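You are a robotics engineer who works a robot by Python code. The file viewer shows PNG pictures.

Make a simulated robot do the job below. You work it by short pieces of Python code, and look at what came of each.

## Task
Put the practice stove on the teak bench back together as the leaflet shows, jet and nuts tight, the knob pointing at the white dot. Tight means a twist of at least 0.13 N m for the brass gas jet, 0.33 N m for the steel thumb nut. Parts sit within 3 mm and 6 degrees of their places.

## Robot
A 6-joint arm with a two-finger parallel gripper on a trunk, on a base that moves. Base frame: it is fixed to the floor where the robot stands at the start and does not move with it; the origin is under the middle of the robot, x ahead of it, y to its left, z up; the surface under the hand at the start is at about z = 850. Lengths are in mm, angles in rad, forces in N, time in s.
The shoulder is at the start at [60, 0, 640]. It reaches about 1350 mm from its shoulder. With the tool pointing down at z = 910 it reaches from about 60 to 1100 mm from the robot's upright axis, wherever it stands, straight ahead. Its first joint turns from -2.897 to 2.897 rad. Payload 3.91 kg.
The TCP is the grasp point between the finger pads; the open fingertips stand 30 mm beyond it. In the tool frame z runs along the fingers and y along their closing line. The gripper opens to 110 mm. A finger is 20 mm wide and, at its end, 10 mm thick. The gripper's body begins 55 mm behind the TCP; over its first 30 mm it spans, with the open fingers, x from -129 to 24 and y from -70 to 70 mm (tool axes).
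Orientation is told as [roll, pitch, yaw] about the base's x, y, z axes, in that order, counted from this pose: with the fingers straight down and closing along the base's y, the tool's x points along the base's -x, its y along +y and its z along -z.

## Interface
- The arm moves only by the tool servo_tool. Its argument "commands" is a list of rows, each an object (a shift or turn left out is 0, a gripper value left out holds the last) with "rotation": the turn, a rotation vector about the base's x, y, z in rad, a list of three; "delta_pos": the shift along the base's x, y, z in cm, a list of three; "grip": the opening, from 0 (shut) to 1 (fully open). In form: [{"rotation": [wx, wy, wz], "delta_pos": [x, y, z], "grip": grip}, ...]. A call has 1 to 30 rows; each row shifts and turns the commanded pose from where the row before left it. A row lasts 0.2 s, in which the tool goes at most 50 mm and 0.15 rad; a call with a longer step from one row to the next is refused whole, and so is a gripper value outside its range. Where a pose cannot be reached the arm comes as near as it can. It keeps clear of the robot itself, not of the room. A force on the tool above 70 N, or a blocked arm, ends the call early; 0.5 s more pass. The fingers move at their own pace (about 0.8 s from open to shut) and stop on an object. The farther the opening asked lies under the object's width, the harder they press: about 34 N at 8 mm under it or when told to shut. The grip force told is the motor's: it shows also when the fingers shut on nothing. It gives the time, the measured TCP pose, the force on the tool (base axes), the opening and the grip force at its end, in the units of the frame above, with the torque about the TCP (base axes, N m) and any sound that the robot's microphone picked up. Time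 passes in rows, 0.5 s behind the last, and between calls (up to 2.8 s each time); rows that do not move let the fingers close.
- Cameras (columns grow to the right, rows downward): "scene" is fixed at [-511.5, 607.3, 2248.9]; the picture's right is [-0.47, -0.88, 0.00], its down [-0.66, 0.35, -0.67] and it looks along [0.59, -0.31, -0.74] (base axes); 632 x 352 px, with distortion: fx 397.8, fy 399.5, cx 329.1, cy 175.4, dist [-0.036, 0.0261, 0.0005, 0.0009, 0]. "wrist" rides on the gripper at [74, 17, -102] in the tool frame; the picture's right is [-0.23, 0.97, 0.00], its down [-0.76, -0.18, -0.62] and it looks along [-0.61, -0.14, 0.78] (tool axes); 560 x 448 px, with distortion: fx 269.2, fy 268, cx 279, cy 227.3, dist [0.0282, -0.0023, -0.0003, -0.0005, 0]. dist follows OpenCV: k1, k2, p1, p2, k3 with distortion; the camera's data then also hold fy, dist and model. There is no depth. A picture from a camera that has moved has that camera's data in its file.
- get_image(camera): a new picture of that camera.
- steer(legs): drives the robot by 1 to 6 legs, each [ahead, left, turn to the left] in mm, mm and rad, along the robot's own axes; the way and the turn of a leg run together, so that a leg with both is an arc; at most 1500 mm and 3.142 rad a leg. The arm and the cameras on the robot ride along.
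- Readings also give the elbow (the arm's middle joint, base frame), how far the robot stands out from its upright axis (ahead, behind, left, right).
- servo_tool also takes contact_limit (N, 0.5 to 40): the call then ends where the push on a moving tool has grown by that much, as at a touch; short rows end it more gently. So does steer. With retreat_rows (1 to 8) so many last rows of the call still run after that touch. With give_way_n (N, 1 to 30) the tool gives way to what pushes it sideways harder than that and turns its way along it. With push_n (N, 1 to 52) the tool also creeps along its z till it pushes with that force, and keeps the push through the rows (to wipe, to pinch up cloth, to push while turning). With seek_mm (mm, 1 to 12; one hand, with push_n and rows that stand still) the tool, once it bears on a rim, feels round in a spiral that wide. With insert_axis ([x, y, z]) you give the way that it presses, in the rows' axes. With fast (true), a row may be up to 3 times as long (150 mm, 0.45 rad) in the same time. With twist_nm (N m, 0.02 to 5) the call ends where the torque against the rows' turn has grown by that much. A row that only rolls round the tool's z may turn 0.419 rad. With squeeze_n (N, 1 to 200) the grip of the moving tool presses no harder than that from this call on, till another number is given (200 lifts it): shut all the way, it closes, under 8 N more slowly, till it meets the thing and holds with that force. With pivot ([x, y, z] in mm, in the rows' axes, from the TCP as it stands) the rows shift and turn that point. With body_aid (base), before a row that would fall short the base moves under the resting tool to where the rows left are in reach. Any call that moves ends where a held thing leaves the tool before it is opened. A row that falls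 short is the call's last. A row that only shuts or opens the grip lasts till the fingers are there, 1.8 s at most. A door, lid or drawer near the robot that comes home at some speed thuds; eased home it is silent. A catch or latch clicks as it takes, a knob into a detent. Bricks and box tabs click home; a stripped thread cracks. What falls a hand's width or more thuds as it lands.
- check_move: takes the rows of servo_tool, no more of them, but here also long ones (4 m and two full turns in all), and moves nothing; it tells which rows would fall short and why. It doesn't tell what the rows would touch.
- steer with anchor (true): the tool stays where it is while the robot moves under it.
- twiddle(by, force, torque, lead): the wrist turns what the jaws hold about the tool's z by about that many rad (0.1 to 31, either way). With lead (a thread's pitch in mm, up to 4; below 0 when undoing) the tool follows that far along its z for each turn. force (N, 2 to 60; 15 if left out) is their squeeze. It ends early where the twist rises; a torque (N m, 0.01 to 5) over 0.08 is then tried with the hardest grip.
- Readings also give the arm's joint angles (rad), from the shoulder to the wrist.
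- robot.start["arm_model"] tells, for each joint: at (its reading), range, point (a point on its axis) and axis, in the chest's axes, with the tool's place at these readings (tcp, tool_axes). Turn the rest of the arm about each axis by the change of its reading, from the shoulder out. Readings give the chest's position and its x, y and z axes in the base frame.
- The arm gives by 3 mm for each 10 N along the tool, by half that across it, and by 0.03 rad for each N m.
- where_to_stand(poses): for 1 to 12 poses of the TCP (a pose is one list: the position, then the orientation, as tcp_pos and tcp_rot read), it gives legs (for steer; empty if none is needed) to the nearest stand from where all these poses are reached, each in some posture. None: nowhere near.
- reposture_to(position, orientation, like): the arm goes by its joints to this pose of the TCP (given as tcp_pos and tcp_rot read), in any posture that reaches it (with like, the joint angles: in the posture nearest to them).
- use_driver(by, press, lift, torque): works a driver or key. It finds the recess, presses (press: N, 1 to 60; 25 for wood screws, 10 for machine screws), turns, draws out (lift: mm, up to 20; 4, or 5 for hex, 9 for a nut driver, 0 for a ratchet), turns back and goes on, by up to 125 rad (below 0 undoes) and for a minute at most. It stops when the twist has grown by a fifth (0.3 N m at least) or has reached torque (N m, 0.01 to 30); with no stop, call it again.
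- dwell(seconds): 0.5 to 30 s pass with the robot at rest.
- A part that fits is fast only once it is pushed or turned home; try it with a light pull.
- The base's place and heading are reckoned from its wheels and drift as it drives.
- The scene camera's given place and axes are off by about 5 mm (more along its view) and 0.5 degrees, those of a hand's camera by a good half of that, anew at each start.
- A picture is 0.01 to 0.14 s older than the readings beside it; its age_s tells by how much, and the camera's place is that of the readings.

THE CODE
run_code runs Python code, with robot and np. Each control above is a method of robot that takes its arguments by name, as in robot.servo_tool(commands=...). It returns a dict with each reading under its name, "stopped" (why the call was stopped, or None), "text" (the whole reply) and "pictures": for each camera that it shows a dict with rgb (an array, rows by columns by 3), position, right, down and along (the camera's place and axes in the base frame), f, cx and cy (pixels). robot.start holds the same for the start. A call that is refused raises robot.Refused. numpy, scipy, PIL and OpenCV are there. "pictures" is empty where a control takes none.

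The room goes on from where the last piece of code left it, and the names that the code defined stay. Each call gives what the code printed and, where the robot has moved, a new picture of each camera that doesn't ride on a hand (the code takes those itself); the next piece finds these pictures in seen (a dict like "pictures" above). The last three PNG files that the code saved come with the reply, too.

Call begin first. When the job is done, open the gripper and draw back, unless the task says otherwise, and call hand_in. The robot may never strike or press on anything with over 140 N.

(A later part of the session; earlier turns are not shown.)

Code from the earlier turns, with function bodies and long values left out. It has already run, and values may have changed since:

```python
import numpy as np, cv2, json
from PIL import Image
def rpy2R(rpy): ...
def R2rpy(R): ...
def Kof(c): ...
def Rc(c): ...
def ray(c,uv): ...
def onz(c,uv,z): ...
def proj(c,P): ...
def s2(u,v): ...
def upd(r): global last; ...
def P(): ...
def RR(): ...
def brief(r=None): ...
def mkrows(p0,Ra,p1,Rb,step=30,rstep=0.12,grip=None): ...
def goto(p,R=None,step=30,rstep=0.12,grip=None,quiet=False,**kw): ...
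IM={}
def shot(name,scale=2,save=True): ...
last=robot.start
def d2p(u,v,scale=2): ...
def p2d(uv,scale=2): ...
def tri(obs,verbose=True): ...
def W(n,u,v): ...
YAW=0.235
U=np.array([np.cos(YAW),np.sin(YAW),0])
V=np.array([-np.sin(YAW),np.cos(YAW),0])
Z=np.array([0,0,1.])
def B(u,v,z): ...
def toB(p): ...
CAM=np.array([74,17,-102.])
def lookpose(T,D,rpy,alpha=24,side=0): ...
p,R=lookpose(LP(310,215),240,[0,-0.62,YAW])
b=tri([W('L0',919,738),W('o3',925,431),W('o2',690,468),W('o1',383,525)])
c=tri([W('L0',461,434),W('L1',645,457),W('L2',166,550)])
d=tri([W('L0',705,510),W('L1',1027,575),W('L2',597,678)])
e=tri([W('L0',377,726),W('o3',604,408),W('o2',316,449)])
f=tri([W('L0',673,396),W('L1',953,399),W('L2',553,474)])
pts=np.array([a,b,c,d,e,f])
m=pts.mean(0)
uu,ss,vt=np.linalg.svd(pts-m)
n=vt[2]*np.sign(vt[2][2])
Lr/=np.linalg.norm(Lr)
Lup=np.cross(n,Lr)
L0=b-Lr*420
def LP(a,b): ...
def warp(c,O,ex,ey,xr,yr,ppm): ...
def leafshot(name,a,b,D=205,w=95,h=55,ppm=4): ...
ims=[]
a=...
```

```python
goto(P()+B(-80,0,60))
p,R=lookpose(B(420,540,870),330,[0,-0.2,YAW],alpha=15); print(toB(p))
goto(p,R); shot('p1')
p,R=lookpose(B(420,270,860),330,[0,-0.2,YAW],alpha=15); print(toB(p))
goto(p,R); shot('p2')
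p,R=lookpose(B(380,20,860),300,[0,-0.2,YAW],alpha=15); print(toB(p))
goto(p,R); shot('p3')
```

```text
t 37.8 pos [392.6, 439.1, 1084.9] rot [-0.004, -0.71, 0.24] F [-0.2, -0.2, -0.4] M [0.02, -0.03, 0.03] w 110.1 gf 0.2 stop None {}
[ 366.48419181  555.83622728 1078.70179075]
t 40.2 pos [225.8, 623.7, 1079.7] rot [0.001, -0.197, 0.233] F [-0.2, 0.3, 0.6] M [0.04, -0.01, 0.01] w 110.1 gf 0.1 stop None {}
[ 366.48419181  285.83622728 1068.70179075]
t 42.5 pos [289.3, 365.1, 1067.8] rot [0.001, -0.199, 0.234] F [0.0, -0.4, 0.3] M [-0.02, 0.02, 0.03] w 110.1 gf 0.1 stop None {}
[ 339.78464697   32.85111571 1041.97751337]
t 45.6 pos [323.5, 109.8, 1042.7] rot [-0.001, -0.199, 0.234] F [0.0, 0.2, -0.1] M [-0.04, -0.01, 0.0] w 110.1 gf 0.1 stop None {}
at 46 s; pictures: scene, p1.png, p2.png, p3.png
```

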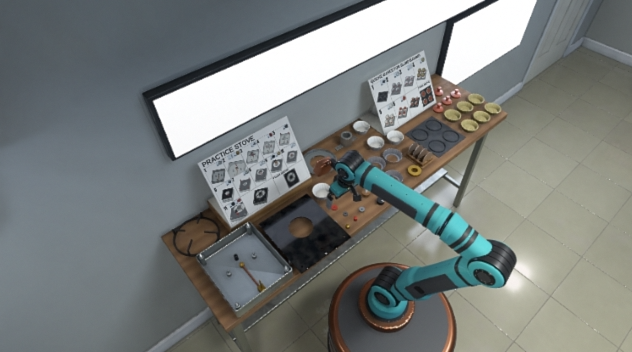

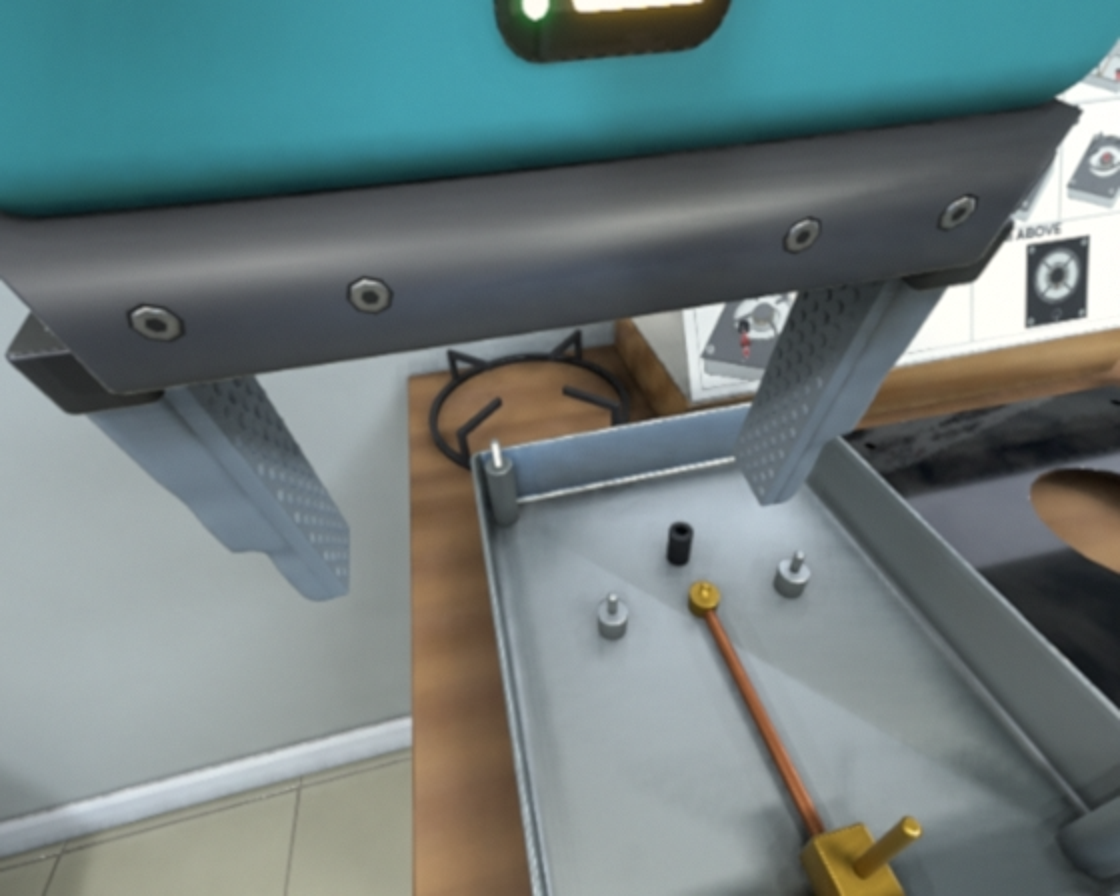

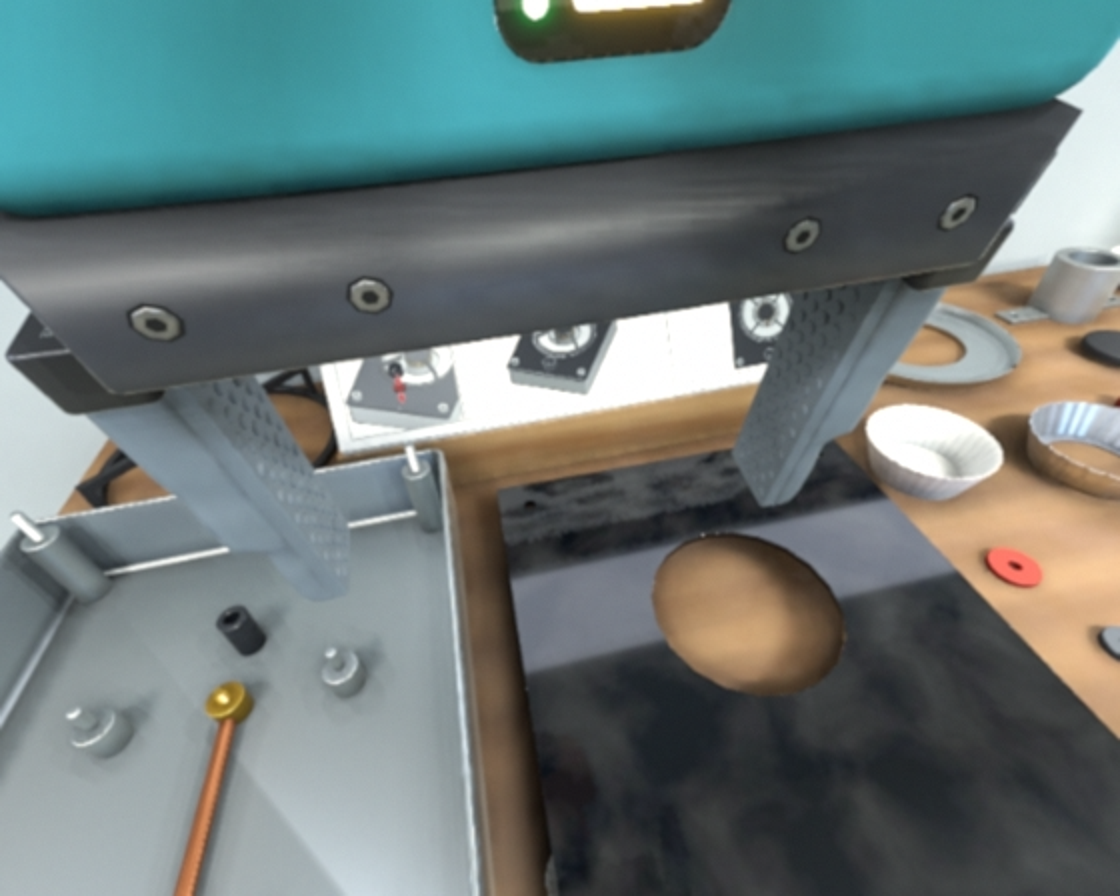

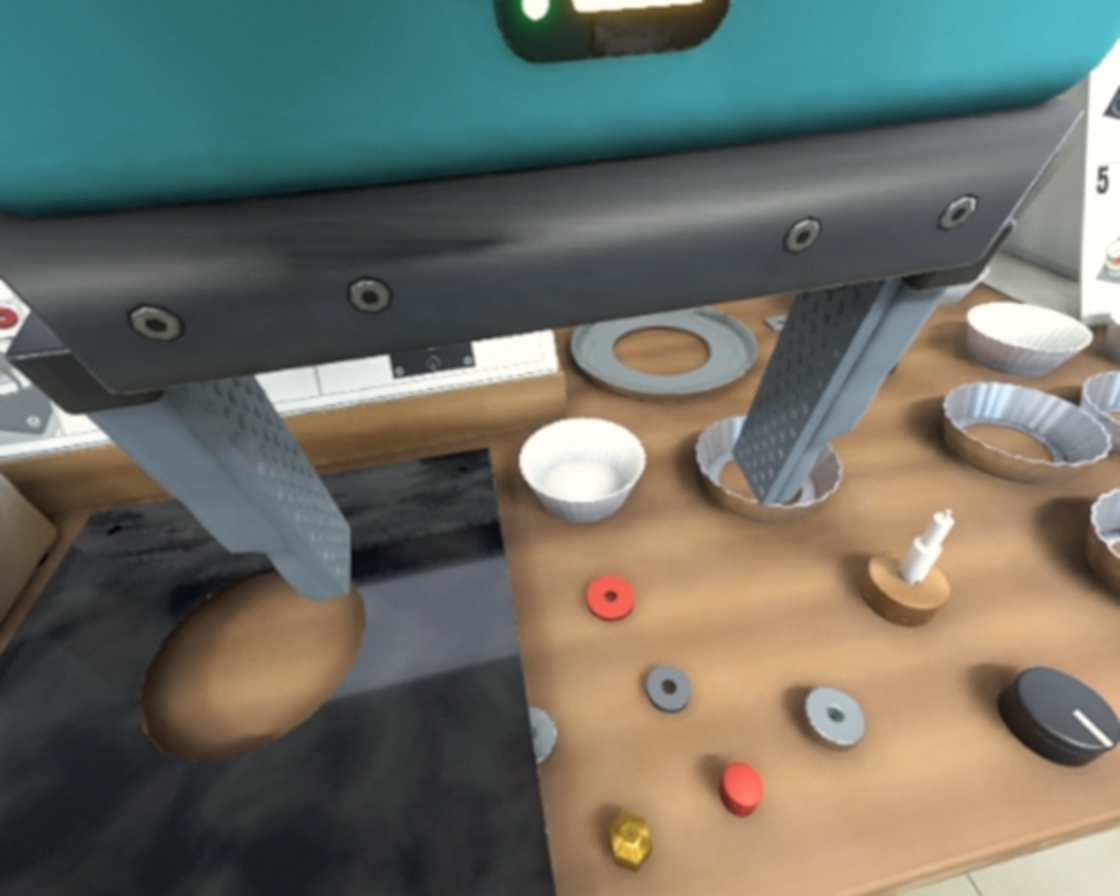

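```python
print(last['text'])
goto(B(400,0,1080),[0,0,YAW+0.7])
p,R=lookpose(B(400,60,855),300,[0,-0.45,YAW+1.4],alpha=28); print(toB(p))
print(robot.check_move(commands=mkrows(P(),RR(),p,R))['text'])
```

```text
clock: 45.6
tcp_pos: [323.5, 109.8, 1042.7]
tcp_rot: [-0.001, -0.199, 0.234]
force: [0.0, 0.2, -0.1]
moment: [-0.04, -0.01, 0.0]
width: 110.1
gripper_force: 0.1
joint angles: [-0.428, -0.599, 0.0, 2.093, -0.038, 1.452, 0.195]
elbow: [-210.6, -121.5, 1156.7]
joints allow a turn about the tool's z of: [2.793, -3.142]
robot x, y, heading: [2.3, 0.3, 0.002]
stands out: [445.0, 305.0, 305.0, 305.0]
chest position: [60.0, 0.2, 639.4]
chest axes: [[1.0, -0.0001, -0.0003], [0.0001, 1.0, 0.0003], [0.0003, -0.0003, 1.0]]
t 48.2 pos [388.4, 94.3, 1078.5] rot [0.002, 0.0, 0.943] F [-1.1, 0.2, 0.2] M [0.01, -0.03, -0.03] w 110.1 gf 0.1 stop None {}
[365.26817457 -65.76167326 971.71526742]
every row is in reach
at 48 s; pictures: scene
```

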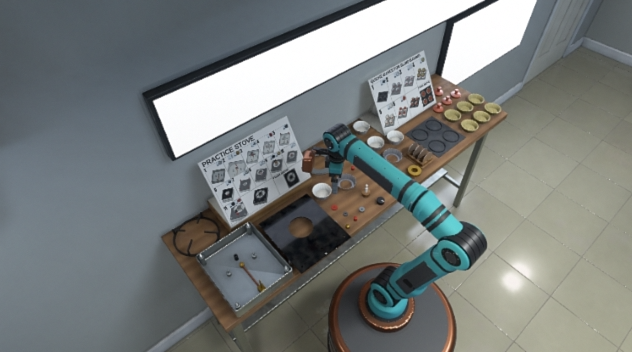

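```python
goto(p+[0,0,40],R); goto(p,R); shot('q1')
p2,R2=lookpose(B(420,80,855),330,[0,-0.62,YAW+1.4],alpha=32); print(toB(p2))
p2[2]=max(p2[2],965)
print(robot.check_move(commands=mkrows(P(),RR(),p2,R2))['text'])
goto(p2,R2); shot('q2')
```

```text
t 50.0 pos [370.0, 21.0, 1011.0] rot [-0.004, -0.457, 1.631] F [-0.4, 0.1, 0.0] M [0.01, -0.05, 0.0] w 110.1 gf 0.1 stop None {}
t 51.0 pos [371.1, 21.4, 973.4] rot [0.004, -0.447, 1.636] F [0.2, -1.1, -0.6] M [0.03, 0.02, 0.0] w 110.1 gf 0.2 stop None {}
[373.13284306 -98.55803987 940.51598158]
every row is in reach
t 52.1 pos [386.6, -10.2, 965.1] rot [-0.005, -0.619, 1.639] F [-0.9, 0.3, 0.4] M [0.03, 0.03, -0.03] w 110.1 gf 0.1 stop None {}
at 52 s; pictures: scene, q1.png, q2.png
```

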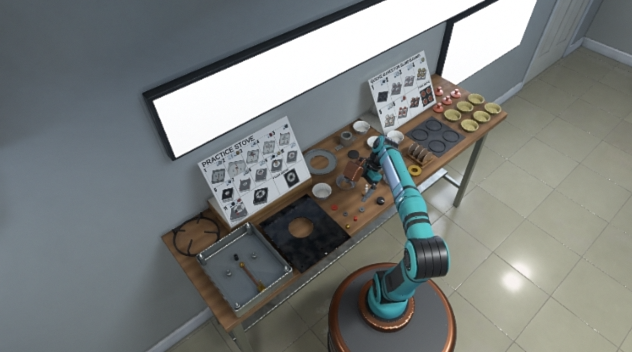

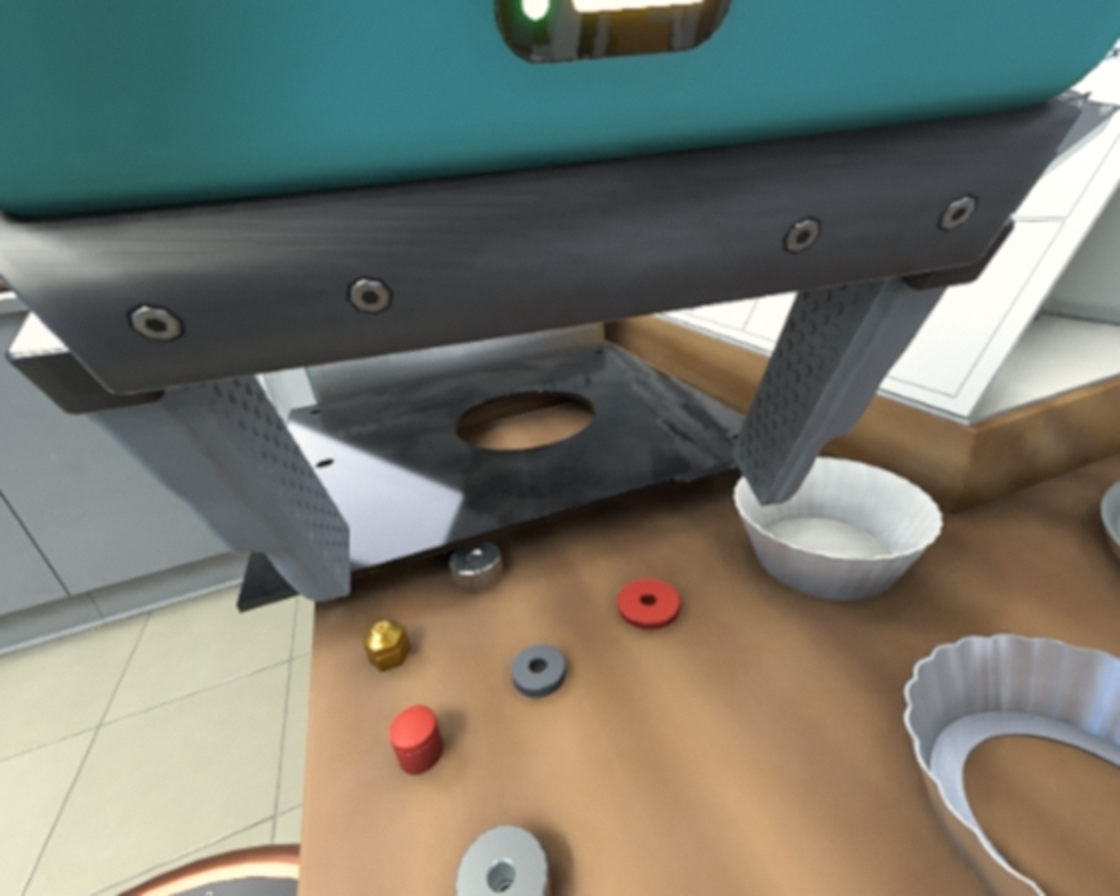

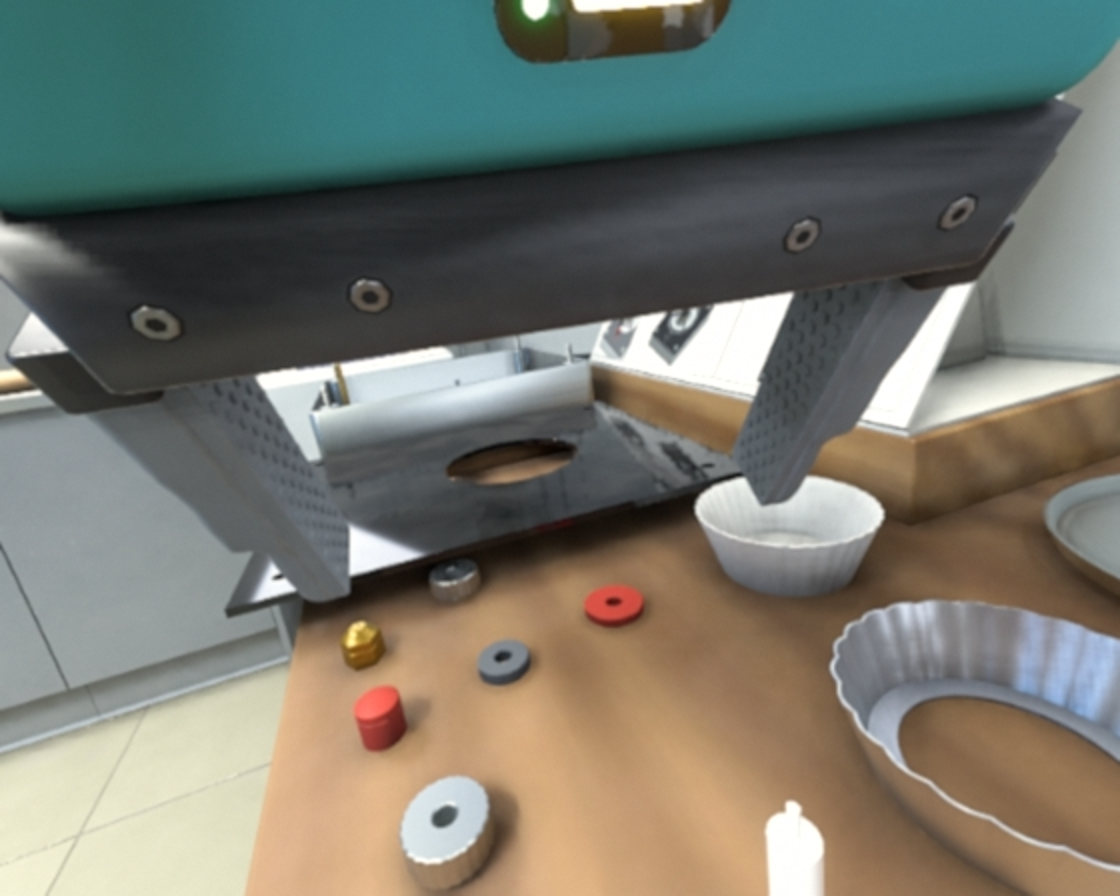

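```python
def zoom(name,u0,v0,u1,v1,k=4,gamma=1.0,out=None):
    im=np.rot90(IM[name]['rgb'],2)[v0//2:v1//2,u0//2:u1//2]
    im=(255*(im/255.)**gamma).astype(np.uint8)
    im=cv2.resize(im,None,fx=k,fy=k,interpolation=cv2.INTER_CUBIC)
    if out: Image.fromarray(im).save(out)
    return im
a=zoom('q1',220,420,800,700,5,0.5);b=zoom('q2',220,420,800,700,5,0.5)
Image.fromarray(np.vstack([a,b])).save('z.png')
def T(*o): 
    X=tri([W(*x) for x in o],False); print(toB(X).round(1),[np.round(p2d(proj(IM[x[0]],X))-np.array(x[1:]),1).tolist() for x in o]); return X
print('FR corner');T(('q1',237,604),('q2',226,610))
print('BR corner');T(('p3',489,449),('o3',883,492),('o2',641,533),('o1',322,600))
print('BL corner');T(('p2',497,490),('o3',645,533),('o2',377,578),('p3',93,512),('q1',607,344))
print('knob hole');T(('q1',324,462),('o3',931,828))
print('BL hole');T(('q1',599,352),('o3',670,547),('o2',400,594),('p2',530,505),('p3',115,528))
print('FL hole');T(('q1',315,411),('o3',795,885))
print('red washer');T(('q1',648,600),('q2',613,602),('p3',610,596),('o2',738,652),('o1',390,735))
print('grey washer');T(('q1',538,665),('q2',502,656),('p3',668,687),('o2',782,717),('o1',409,815))
print('nut');T(('q1',502,874),('q2',445,816),('p3',835,714),('o2',884,741),('o1',503,843))
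print('nut2');T(('q1',476,553),('q2',454,569))
print('jet');T(('q1',384,628),('q2',360,629),('p3',630,833))
print('cap');T(('q1',414,724),('q2',377,703),('p3',741,783))
```

```text
FR corner
[249.1  56.  875.4] [[-0.3, 0.1], [0.3, -0.1]]
BR corner
[540.5  46.2 878.9] [[2.0, 3.0], [1.0, 0.7], [-0.1, -0.8], [-2.3, -2.2]]
BL corner
[550.2 300.8 878.5] [[1.4, 0.1], [-0.9, -0.3], [-0.8, -0.5], [2.8, 3.4], [0.0, -2.2]]
knob hole
[285.1 179.8 878. ] [[0.1, -0.0], [0.1, 0.1]]
BL hole
[530.8 281.1 878.1] [[-1.3, -1.1], [-0.1, -0.8], [-1.2, -1.5], [0.5, -0.7], [3.4, 3.8]]
FL hole
[277.1 287.3 877.4] [[-0.0, -0.0], [-0.0, -0.1]]
red washer
[419.5  -6.6 855.1] [[-1.0, -0.6], [1.0, -1.3], [2.8, 2.7], [-1.0, -1.0], [-0.3, -0.5]]
grey washer
[362.2 -19.1 856.1] [[-0.6, -0.7], [2.1, -0.7], [3.0, 2.1], [-0.6, 0.0], [-0.7, -0.5]]
nut
[329.3 -86.2 863.6] [[-1.0, -0.3], [2.0, -2.3], [3.5, 3.0], [-1.2, -0.7], [0.2, -0.8]]
nut2
[355.1  56.  862.1] [[-0.9, 0.4], [0.9, -0.4]]
jet
[307.5  20.6 865.6] [[0.5, -0.1], [2.1, -1.5], [1.6, 3.4]]
cap
[313.3 -30.8 864.5] [[0.4, -0.2], [3.4, -2.5], [2.3, 3.7]]
at 52 s; pictures: z.png
```

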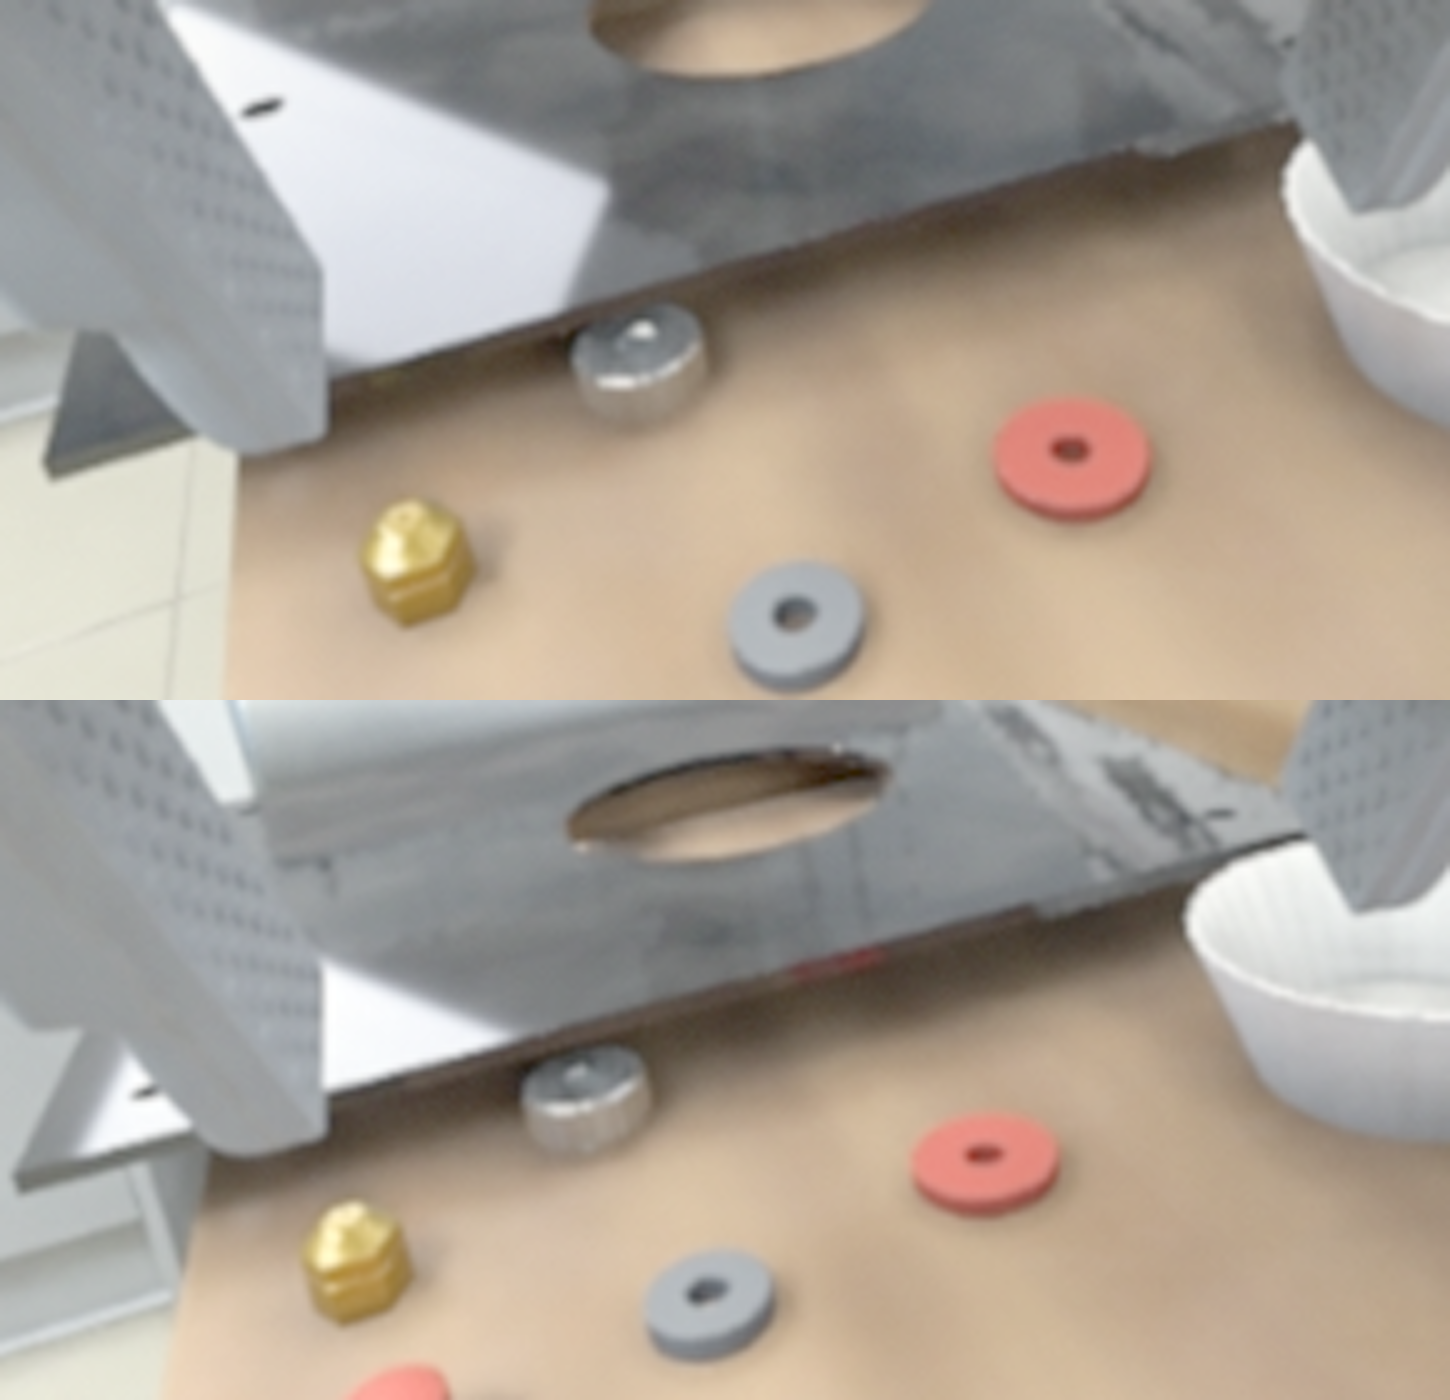

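```python
goto(B(400,-60,1080),[0,-0.3,YAW+1.0])
goto(B(400,300,1100),[0,0,YAW])
p,R=lookpose(B(420,310,855),330,[0,-0.1,YAW-1.3],alpha=28); print(toB(p))
print(robot.check_move(commands=mkrows(P(),RR(),p,R))['text'])
goto(p,R); shot('q3')
p,R=lookpose(B(400,300,855),330,[0,-0.5,YAW-0.35],alpha=28); print(toB(p))
print(robot.check_move(commands=mkrows(P(),RR(),p,R))['text'])
print(last['text'])
```

```text
t 53.7 pos [402.2, 36.7, 1079.9] rot [0.006, -0.303, 1.227] F [0.1, 0.2, -0.2] M [0.0, -0.02, 0.02] w 110.1 gf 0.0 stop None {}
t 56.8 pos [320.6, 384.0, 1100.2] rot [-0.001, 0.008, 0.236] F [-1.0, -0.2, -0.2] M [0.01, 0.02, 0.04] w 110.1 gf 0.0 stop None {}
[ 408.90576727  409.16367174 1033.98550555]
every row is in reach
t 59.6 pos [300.8, 493.4, 1035.0] rot [0.0, -0.101, -1.061] F [0.2, -0.4, -0.6] M [0.0, 0.03, 0.0] w 110.1 gf 0.0 stop None {}
[254.71629664 369.89099185 981.49198308]
every row is in reach
clock: 59.6
tcp_pos: [300.8, 493.4, 1035.0]
tcp_rot: [0.0, -0.101, -1.061]
force: [0.2, -0.4, -0.6]
moment: [0.0, 0.03, 0.0]
width: 110.1
gripper_force: 0.0
joint angles: [-1.148, -0.061, 0.0, 1.705, -0.084, 1.557, 2.215]
elbow: [66.6, 9.1, 1235.2]
joints allow a turn about the tool's z of: [0.698, -5.236]
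robot x, y, heading: [2.3, 0.3, 0.002]
stands out: [405.0, 305.0, 601.0, 305.0]
chest position: [61.0, 1.0, 639.7]
chest axes: [[1.0, 0.0, -0.0017], [0.0, 1.0, -0.0015], [0.0017, 0.0015, 1.0]]
at 60 s; pictures: scene, q3.png
```

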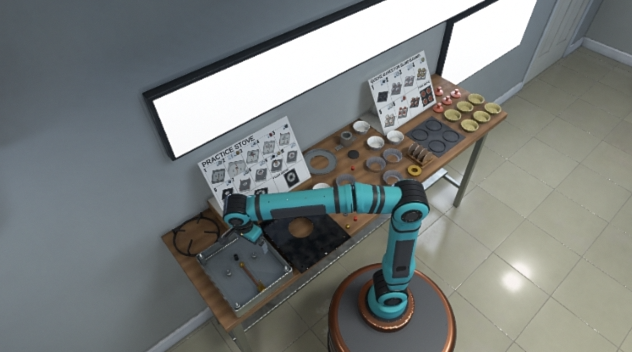

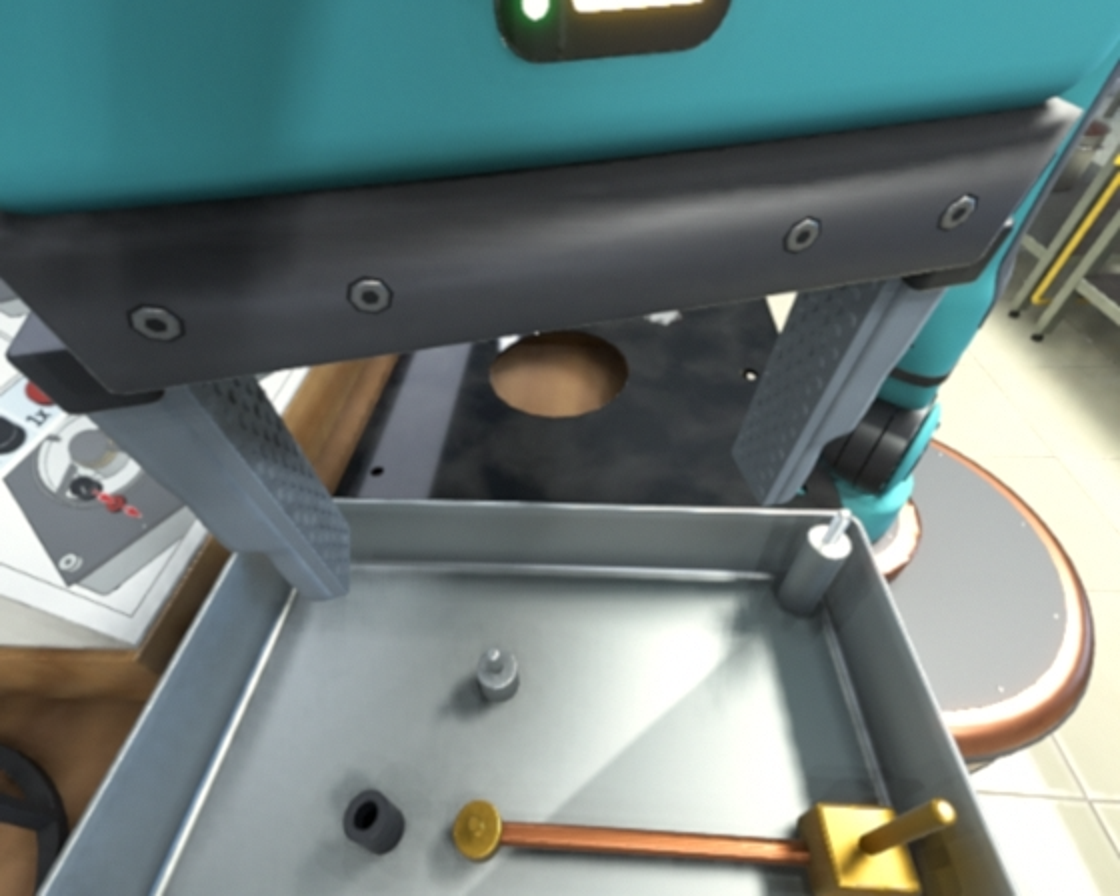

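```python
p,R=lookpose(B(400,300,855),330,[0,-0.3,YAW-0.15],alpha=22); print(toB(p))
goto(p+[0,0,30],R);goto(p,R); shot('q4')
p,R=lookpose(B(340,290,855),330,[0,-0.75,YAW-0.3],alpha=30); print(toB(p))
print(robot.check_move(commands=mkrows(P(),RR(),p,R))['text'])
p3,R3=lookpose(B(340,290,855),380,[0,-0.6,YAW-0.3],alpha=30); print(toB(p3))
print(robot.check_move(commands=mkrows(P(),RR(),p3,R3))['text'])
print(last['text'])
```

```text
[ 296.91748466  331.59546892 1033.92750987]
t 62.4 pos [212.3, 391.2, 1063.4] rot [0.0, -0.306, 0.086] F [-0.1, 0.0, -0.8] M [0.02, -0.03, 0.01] w 110.1 gf 0.0 stop None {}
t 63.1 pos [212.3, 392.0, 1033.5] rot [0.005, -0.3, 0.082] F [0.3, 0.7, 0.0] M [-0.03, -0.06, 0.03] w 110.1 gf 0.1 stop None {}
[162.88412787 361.36495589 926.96719215]
every row is in reach
[133.81425944 375.56510383 976.11112651]
every row is in reach
clock: 63.1
tcp_pos: [212.3, 392.0, 1033.5]
tcp_rot: [0.005, -0.3, 0.082]
force: [0.3, 0.7, 0.0]
moment: [-0.03, -0.06, 0.03]
width: 110.1
gripper_force: 0.1
joint angles: [-1.342, -0.339, 0.0, 1.965, -0.286, 1.422, 1.288]
elbow: [25.3, -150.8, 1216.4]
joints allow a turn about the tool's z of: [1.571, -4.189]
robot x, y, heading: [2.3, 0.3, 0.002]
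stands out: [325.0, 305.0, 462.0, 305.0]
chest position: [60.6, 0.3, 639.7]
chest axes: [[1.0, 0.0, -0.0011], [0.0, 1.0, -0.0004], [0.0011, 0.0004, 1.0]]
at 63 s; pictures: scene, q4.png
```

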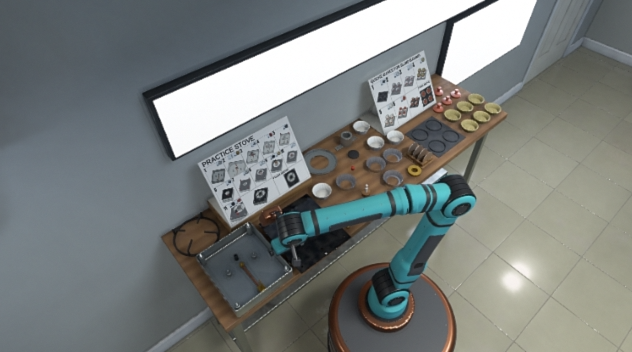

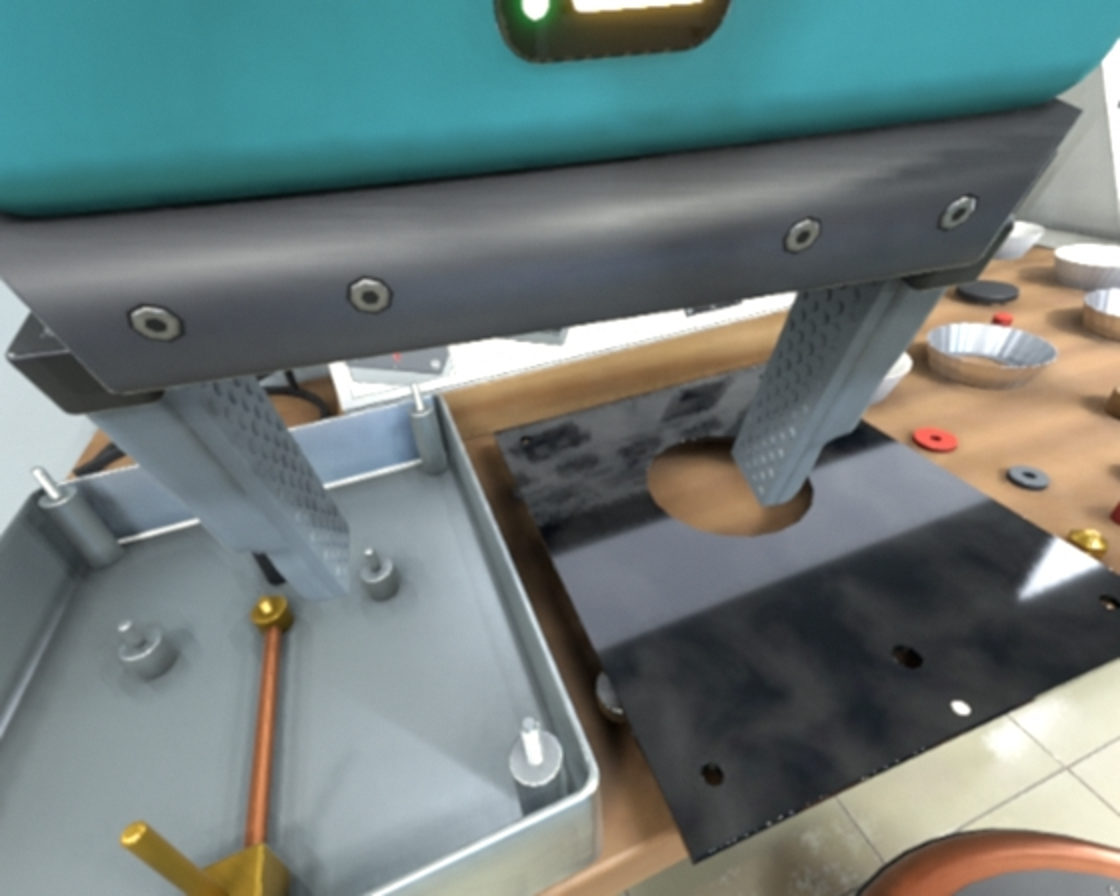

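```python
goto(p3,R3); shot('q5')
p,R=lookpose(B(340,230,855),330,[0,-0.95,YAW-0.45],alpha=30); print(toB(p))
print(robot.check_move(commands=mkrows(P(),RR(),p,R))['text'])
print(last['text'])
```

```text
t 65.0 pos [41.2, 396.8, 977.7] rot [-0.002, -0.6, -0.066] F [0.6, -0.4, 0.5] M [0.03, 0.02, 0.03] w 110.1 gf 0.0 stop None {}
[166.07889912 331.60053997 887.72685109]
every row is in reach
clock: 65.0
tcp_pos: [41.2, 396.8, 977.7]
tcp_rot: [-0.002, -0.6, -0.066]
force: [0.6, -0.4, 0.5]
moment: [0.03, 0.02, 0.03]
width: 110.1
gripper_force: 0.0
joint angles: [-1.894, -0.279, 0.0, 2.073, -0.55, 1.597, 2.014]
elbow: [98.7, -115.1, 1223.6]
joints allow a turn about the tool's z of: [0.873, -4.887]
robot x, y, heading: [2.3, 0.3, 0.002]
stands out: [305.0, 305.0, 469.0, 305.0]
chest position: [60.4, 0.4, 639.7]
chest axes: [[1.0, 0.0, -0.0008], [0.0, 1.0, -0.0007], [0.0008, 0.0007, 1.0]]
at 65 s; pictures: scene, q5.png
```

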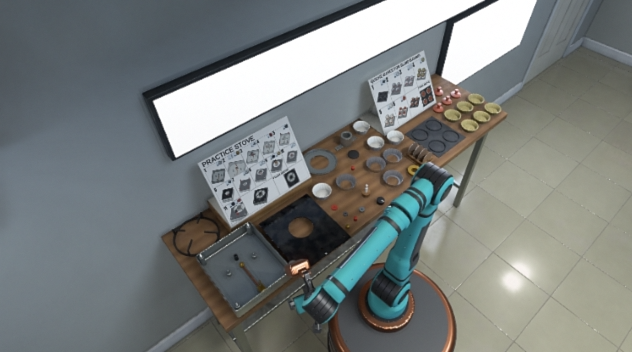

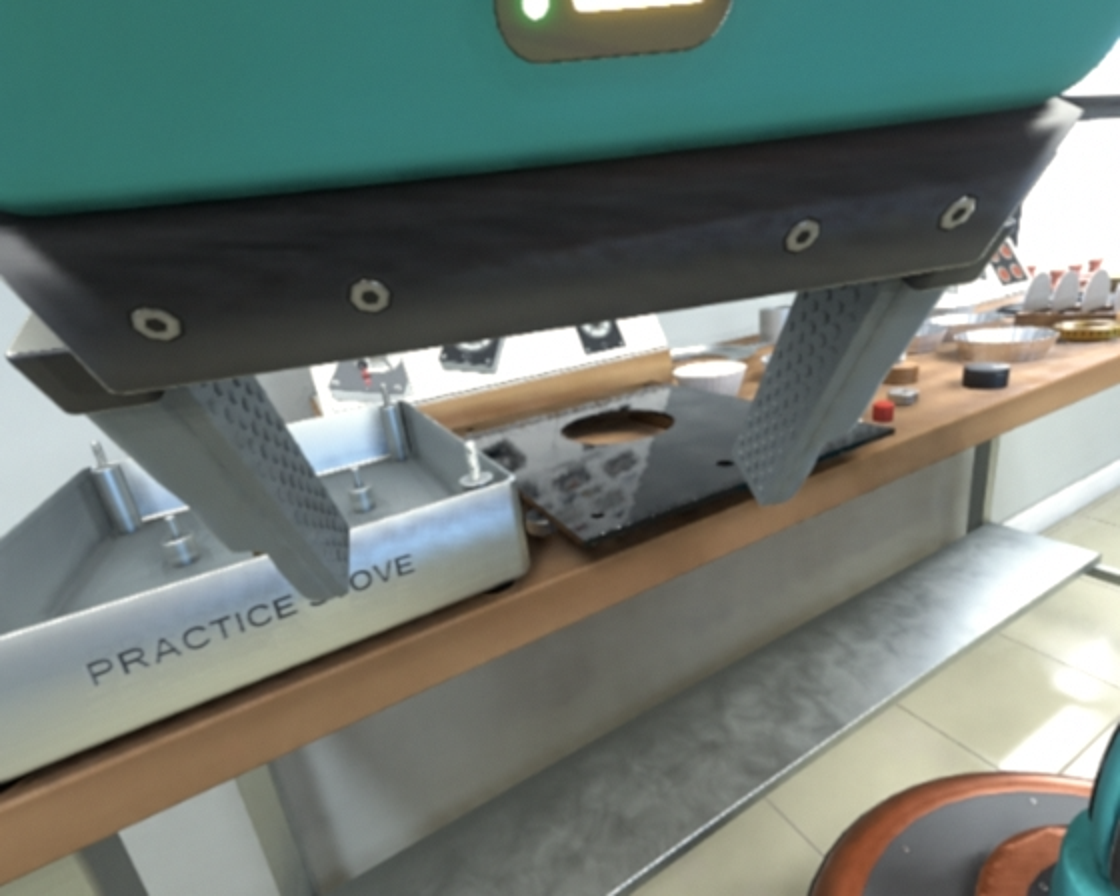

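```python
def hand_pts(p,R,w=110):
    pts=[[x,y,30] for x in(-10,10) for y in(-w/2-10,w/2+10)]+[[x,y,z] for x in(-129,24) for y in(-70,70) for z in(-55,-85)]+[[x,y,z] for x in(55,100) for y in(-10,45) for z in(-85,-125)]
    return p+np.array(pts)@R.T
R=rpy2R([0,-1.05,YAW-0.4]); cam=B(55,340,872); p=cam-R@CAM
print(toB(p),toB(hand_pts(p,R)).round(0))
print(robot.check_move(commands=mkrows(P(),RR(),p,R))['text'])
```

```text
[163.78646043 275.54884696 885.43707181] [[ 167.  204.  879.]
 [ 218.  323.  879.]
 [ 158.  207.  862.]
 [ 208.  327.  862.]
 [ 152.  205. 1025.]
 [ 128.  215. 1040.]
 [ 206.  334. 1025.]
 [ 182.  344. 1040.]
 [  82.  234.  892.]
 [  58.  244.  907.]
 [ 136.  363.  892.]
 [ 112.  373.  907.]
 [  67.  306.  880.]
 [  35.  319.  900.]
 [  88.  356.  880.]
 [  56.  370.  900.]
 [  46.  314.  841.]
 [  14.  328.  861.]
 [  68.  365.  841.]
 [  36.  379.  861.]]
every row is in reach
at 65 s; pictures: scene
```

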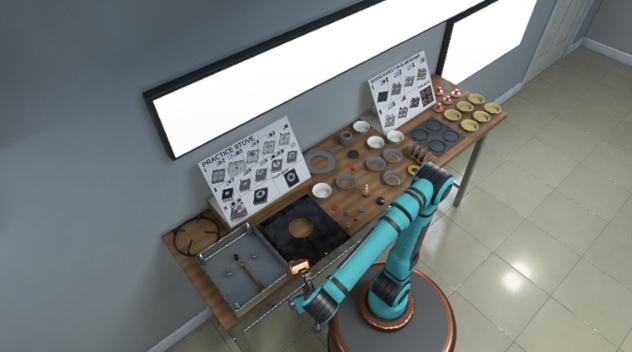

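```python
goto(p,R,step=15,rstep=0.06); shot('q6'); print(last['elbow'],last['joint angles'])
zoom('q6',250,380,1120,780,3.5,0.6,'z.png');
```

```text
t 67.5 pos [94.9, 305.2, 884.2] rot [0.0, -1.043, -0.161] F [-0.4, -0.9, -0.3] M [-0.02, -0.04, -0.02] w 110.1 gf 0.1 stop None {}
[113.2, -128.1, 1218.4] [-1.97, -0.311, 0.0, 2.398, -0.834, 1.723, 2.304]
at 68 s; pictures: scene, q6.png, z.png
```

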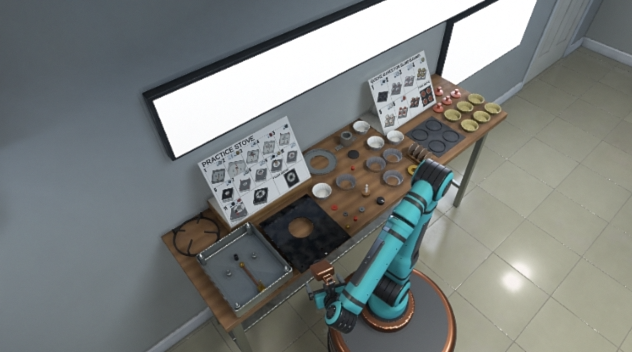

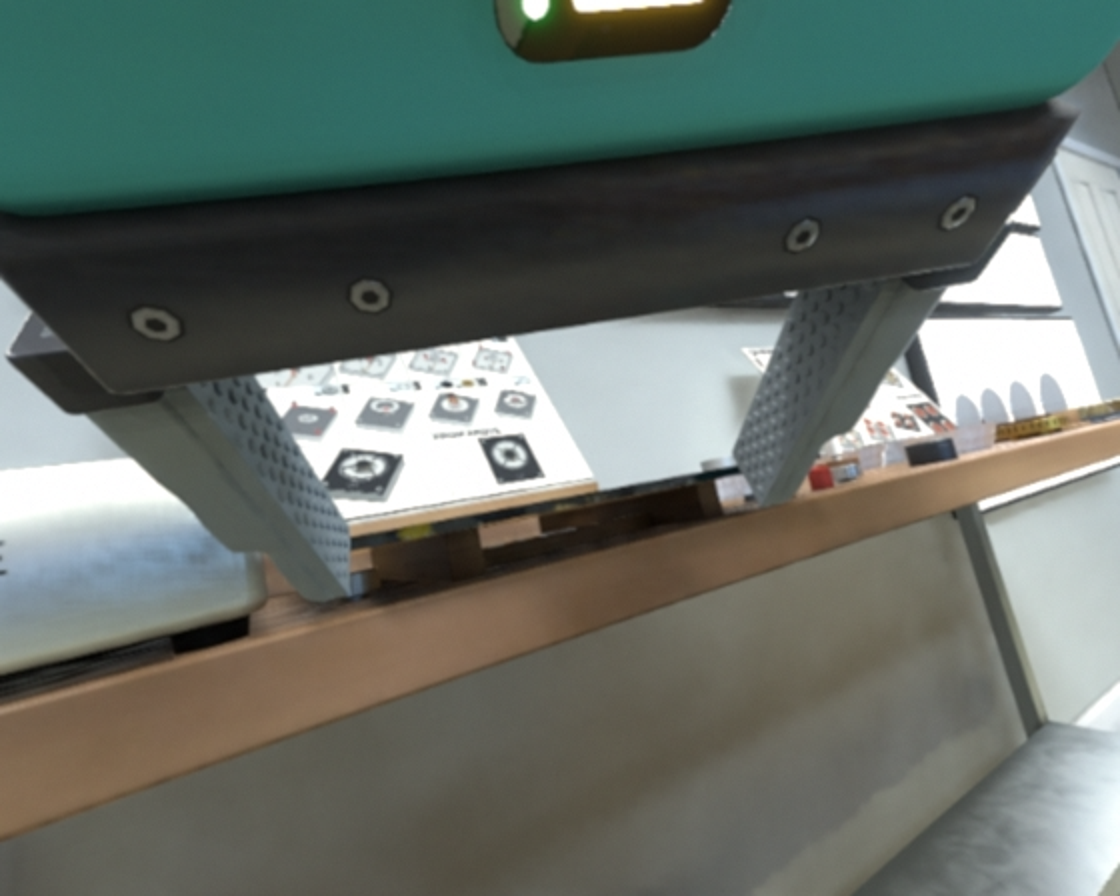

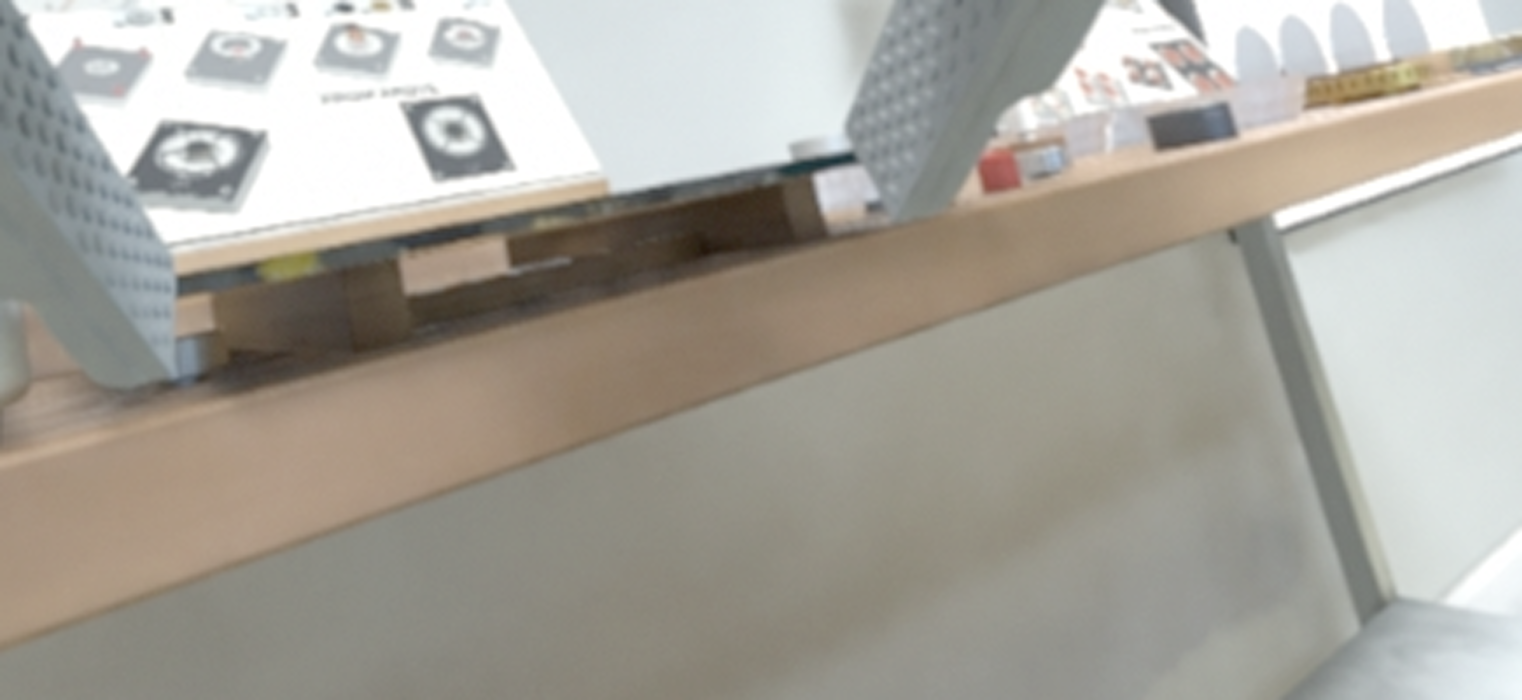

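```python
def trypose(cam,rpy):
    R=rpy2R(rpy); p=cam-R@CAM
    hp=toB(hand_pts(p,R))
    t=robot.check_move(commands=mkrows(P(),RR(),p,R))['text']
    print(toB(p).round(0),'umax tips',hp[:4,0].max().round(0),t)
    return p,R,t
p,R,t=trypose(B(70,320,895),[0,-0.9,YAW-0.05])
if t.startswith('every'):
    goto(p,R,step=15,rstep=0.06); shot('q7',save=False)
p,R,t=trypose(B(80,240,895),[0,-0.8,YAW-0.3])
if t.startswith('every'):
    goto(p,R,step=15,rstep=0.06); shot('q8',save=False)
print(last['joint angles'],last['elbow'])
Image.fromarray(np.vstack([zoom(k,250,300,950,620,4,0.55) for k in('q7','q8') if k in IM])).save('z.png')
```

```text
[195. 297. 890.] umax tips 228.0 every row is in reach
t 69.5 pos [119.8, 332.6, 890.3] rot [-0.005, -0.901, 0.183] F [-0.2, 0.3, 0.4] M [0.01, -0.06, 0.01] w 110.1 gf 0.0 stop None {}
[194. 187. 877.] umax tips 241.0 every row is in reach
t 72.0 pos [147.8, 227.7, 876.0] rot [0.006, -0.799, -0.065] F [0.2, 0.1, 0.1] M [-0.01, -0.06, 0.02] w 110.1 gf 0.0 stop None {}
[-1.826, -0.579, 0.0, 2.496, -0.754, 1.545, 2.039] [135.1, -274.9, 1160.3]
at 72 s; pictures: scene, z.png
```

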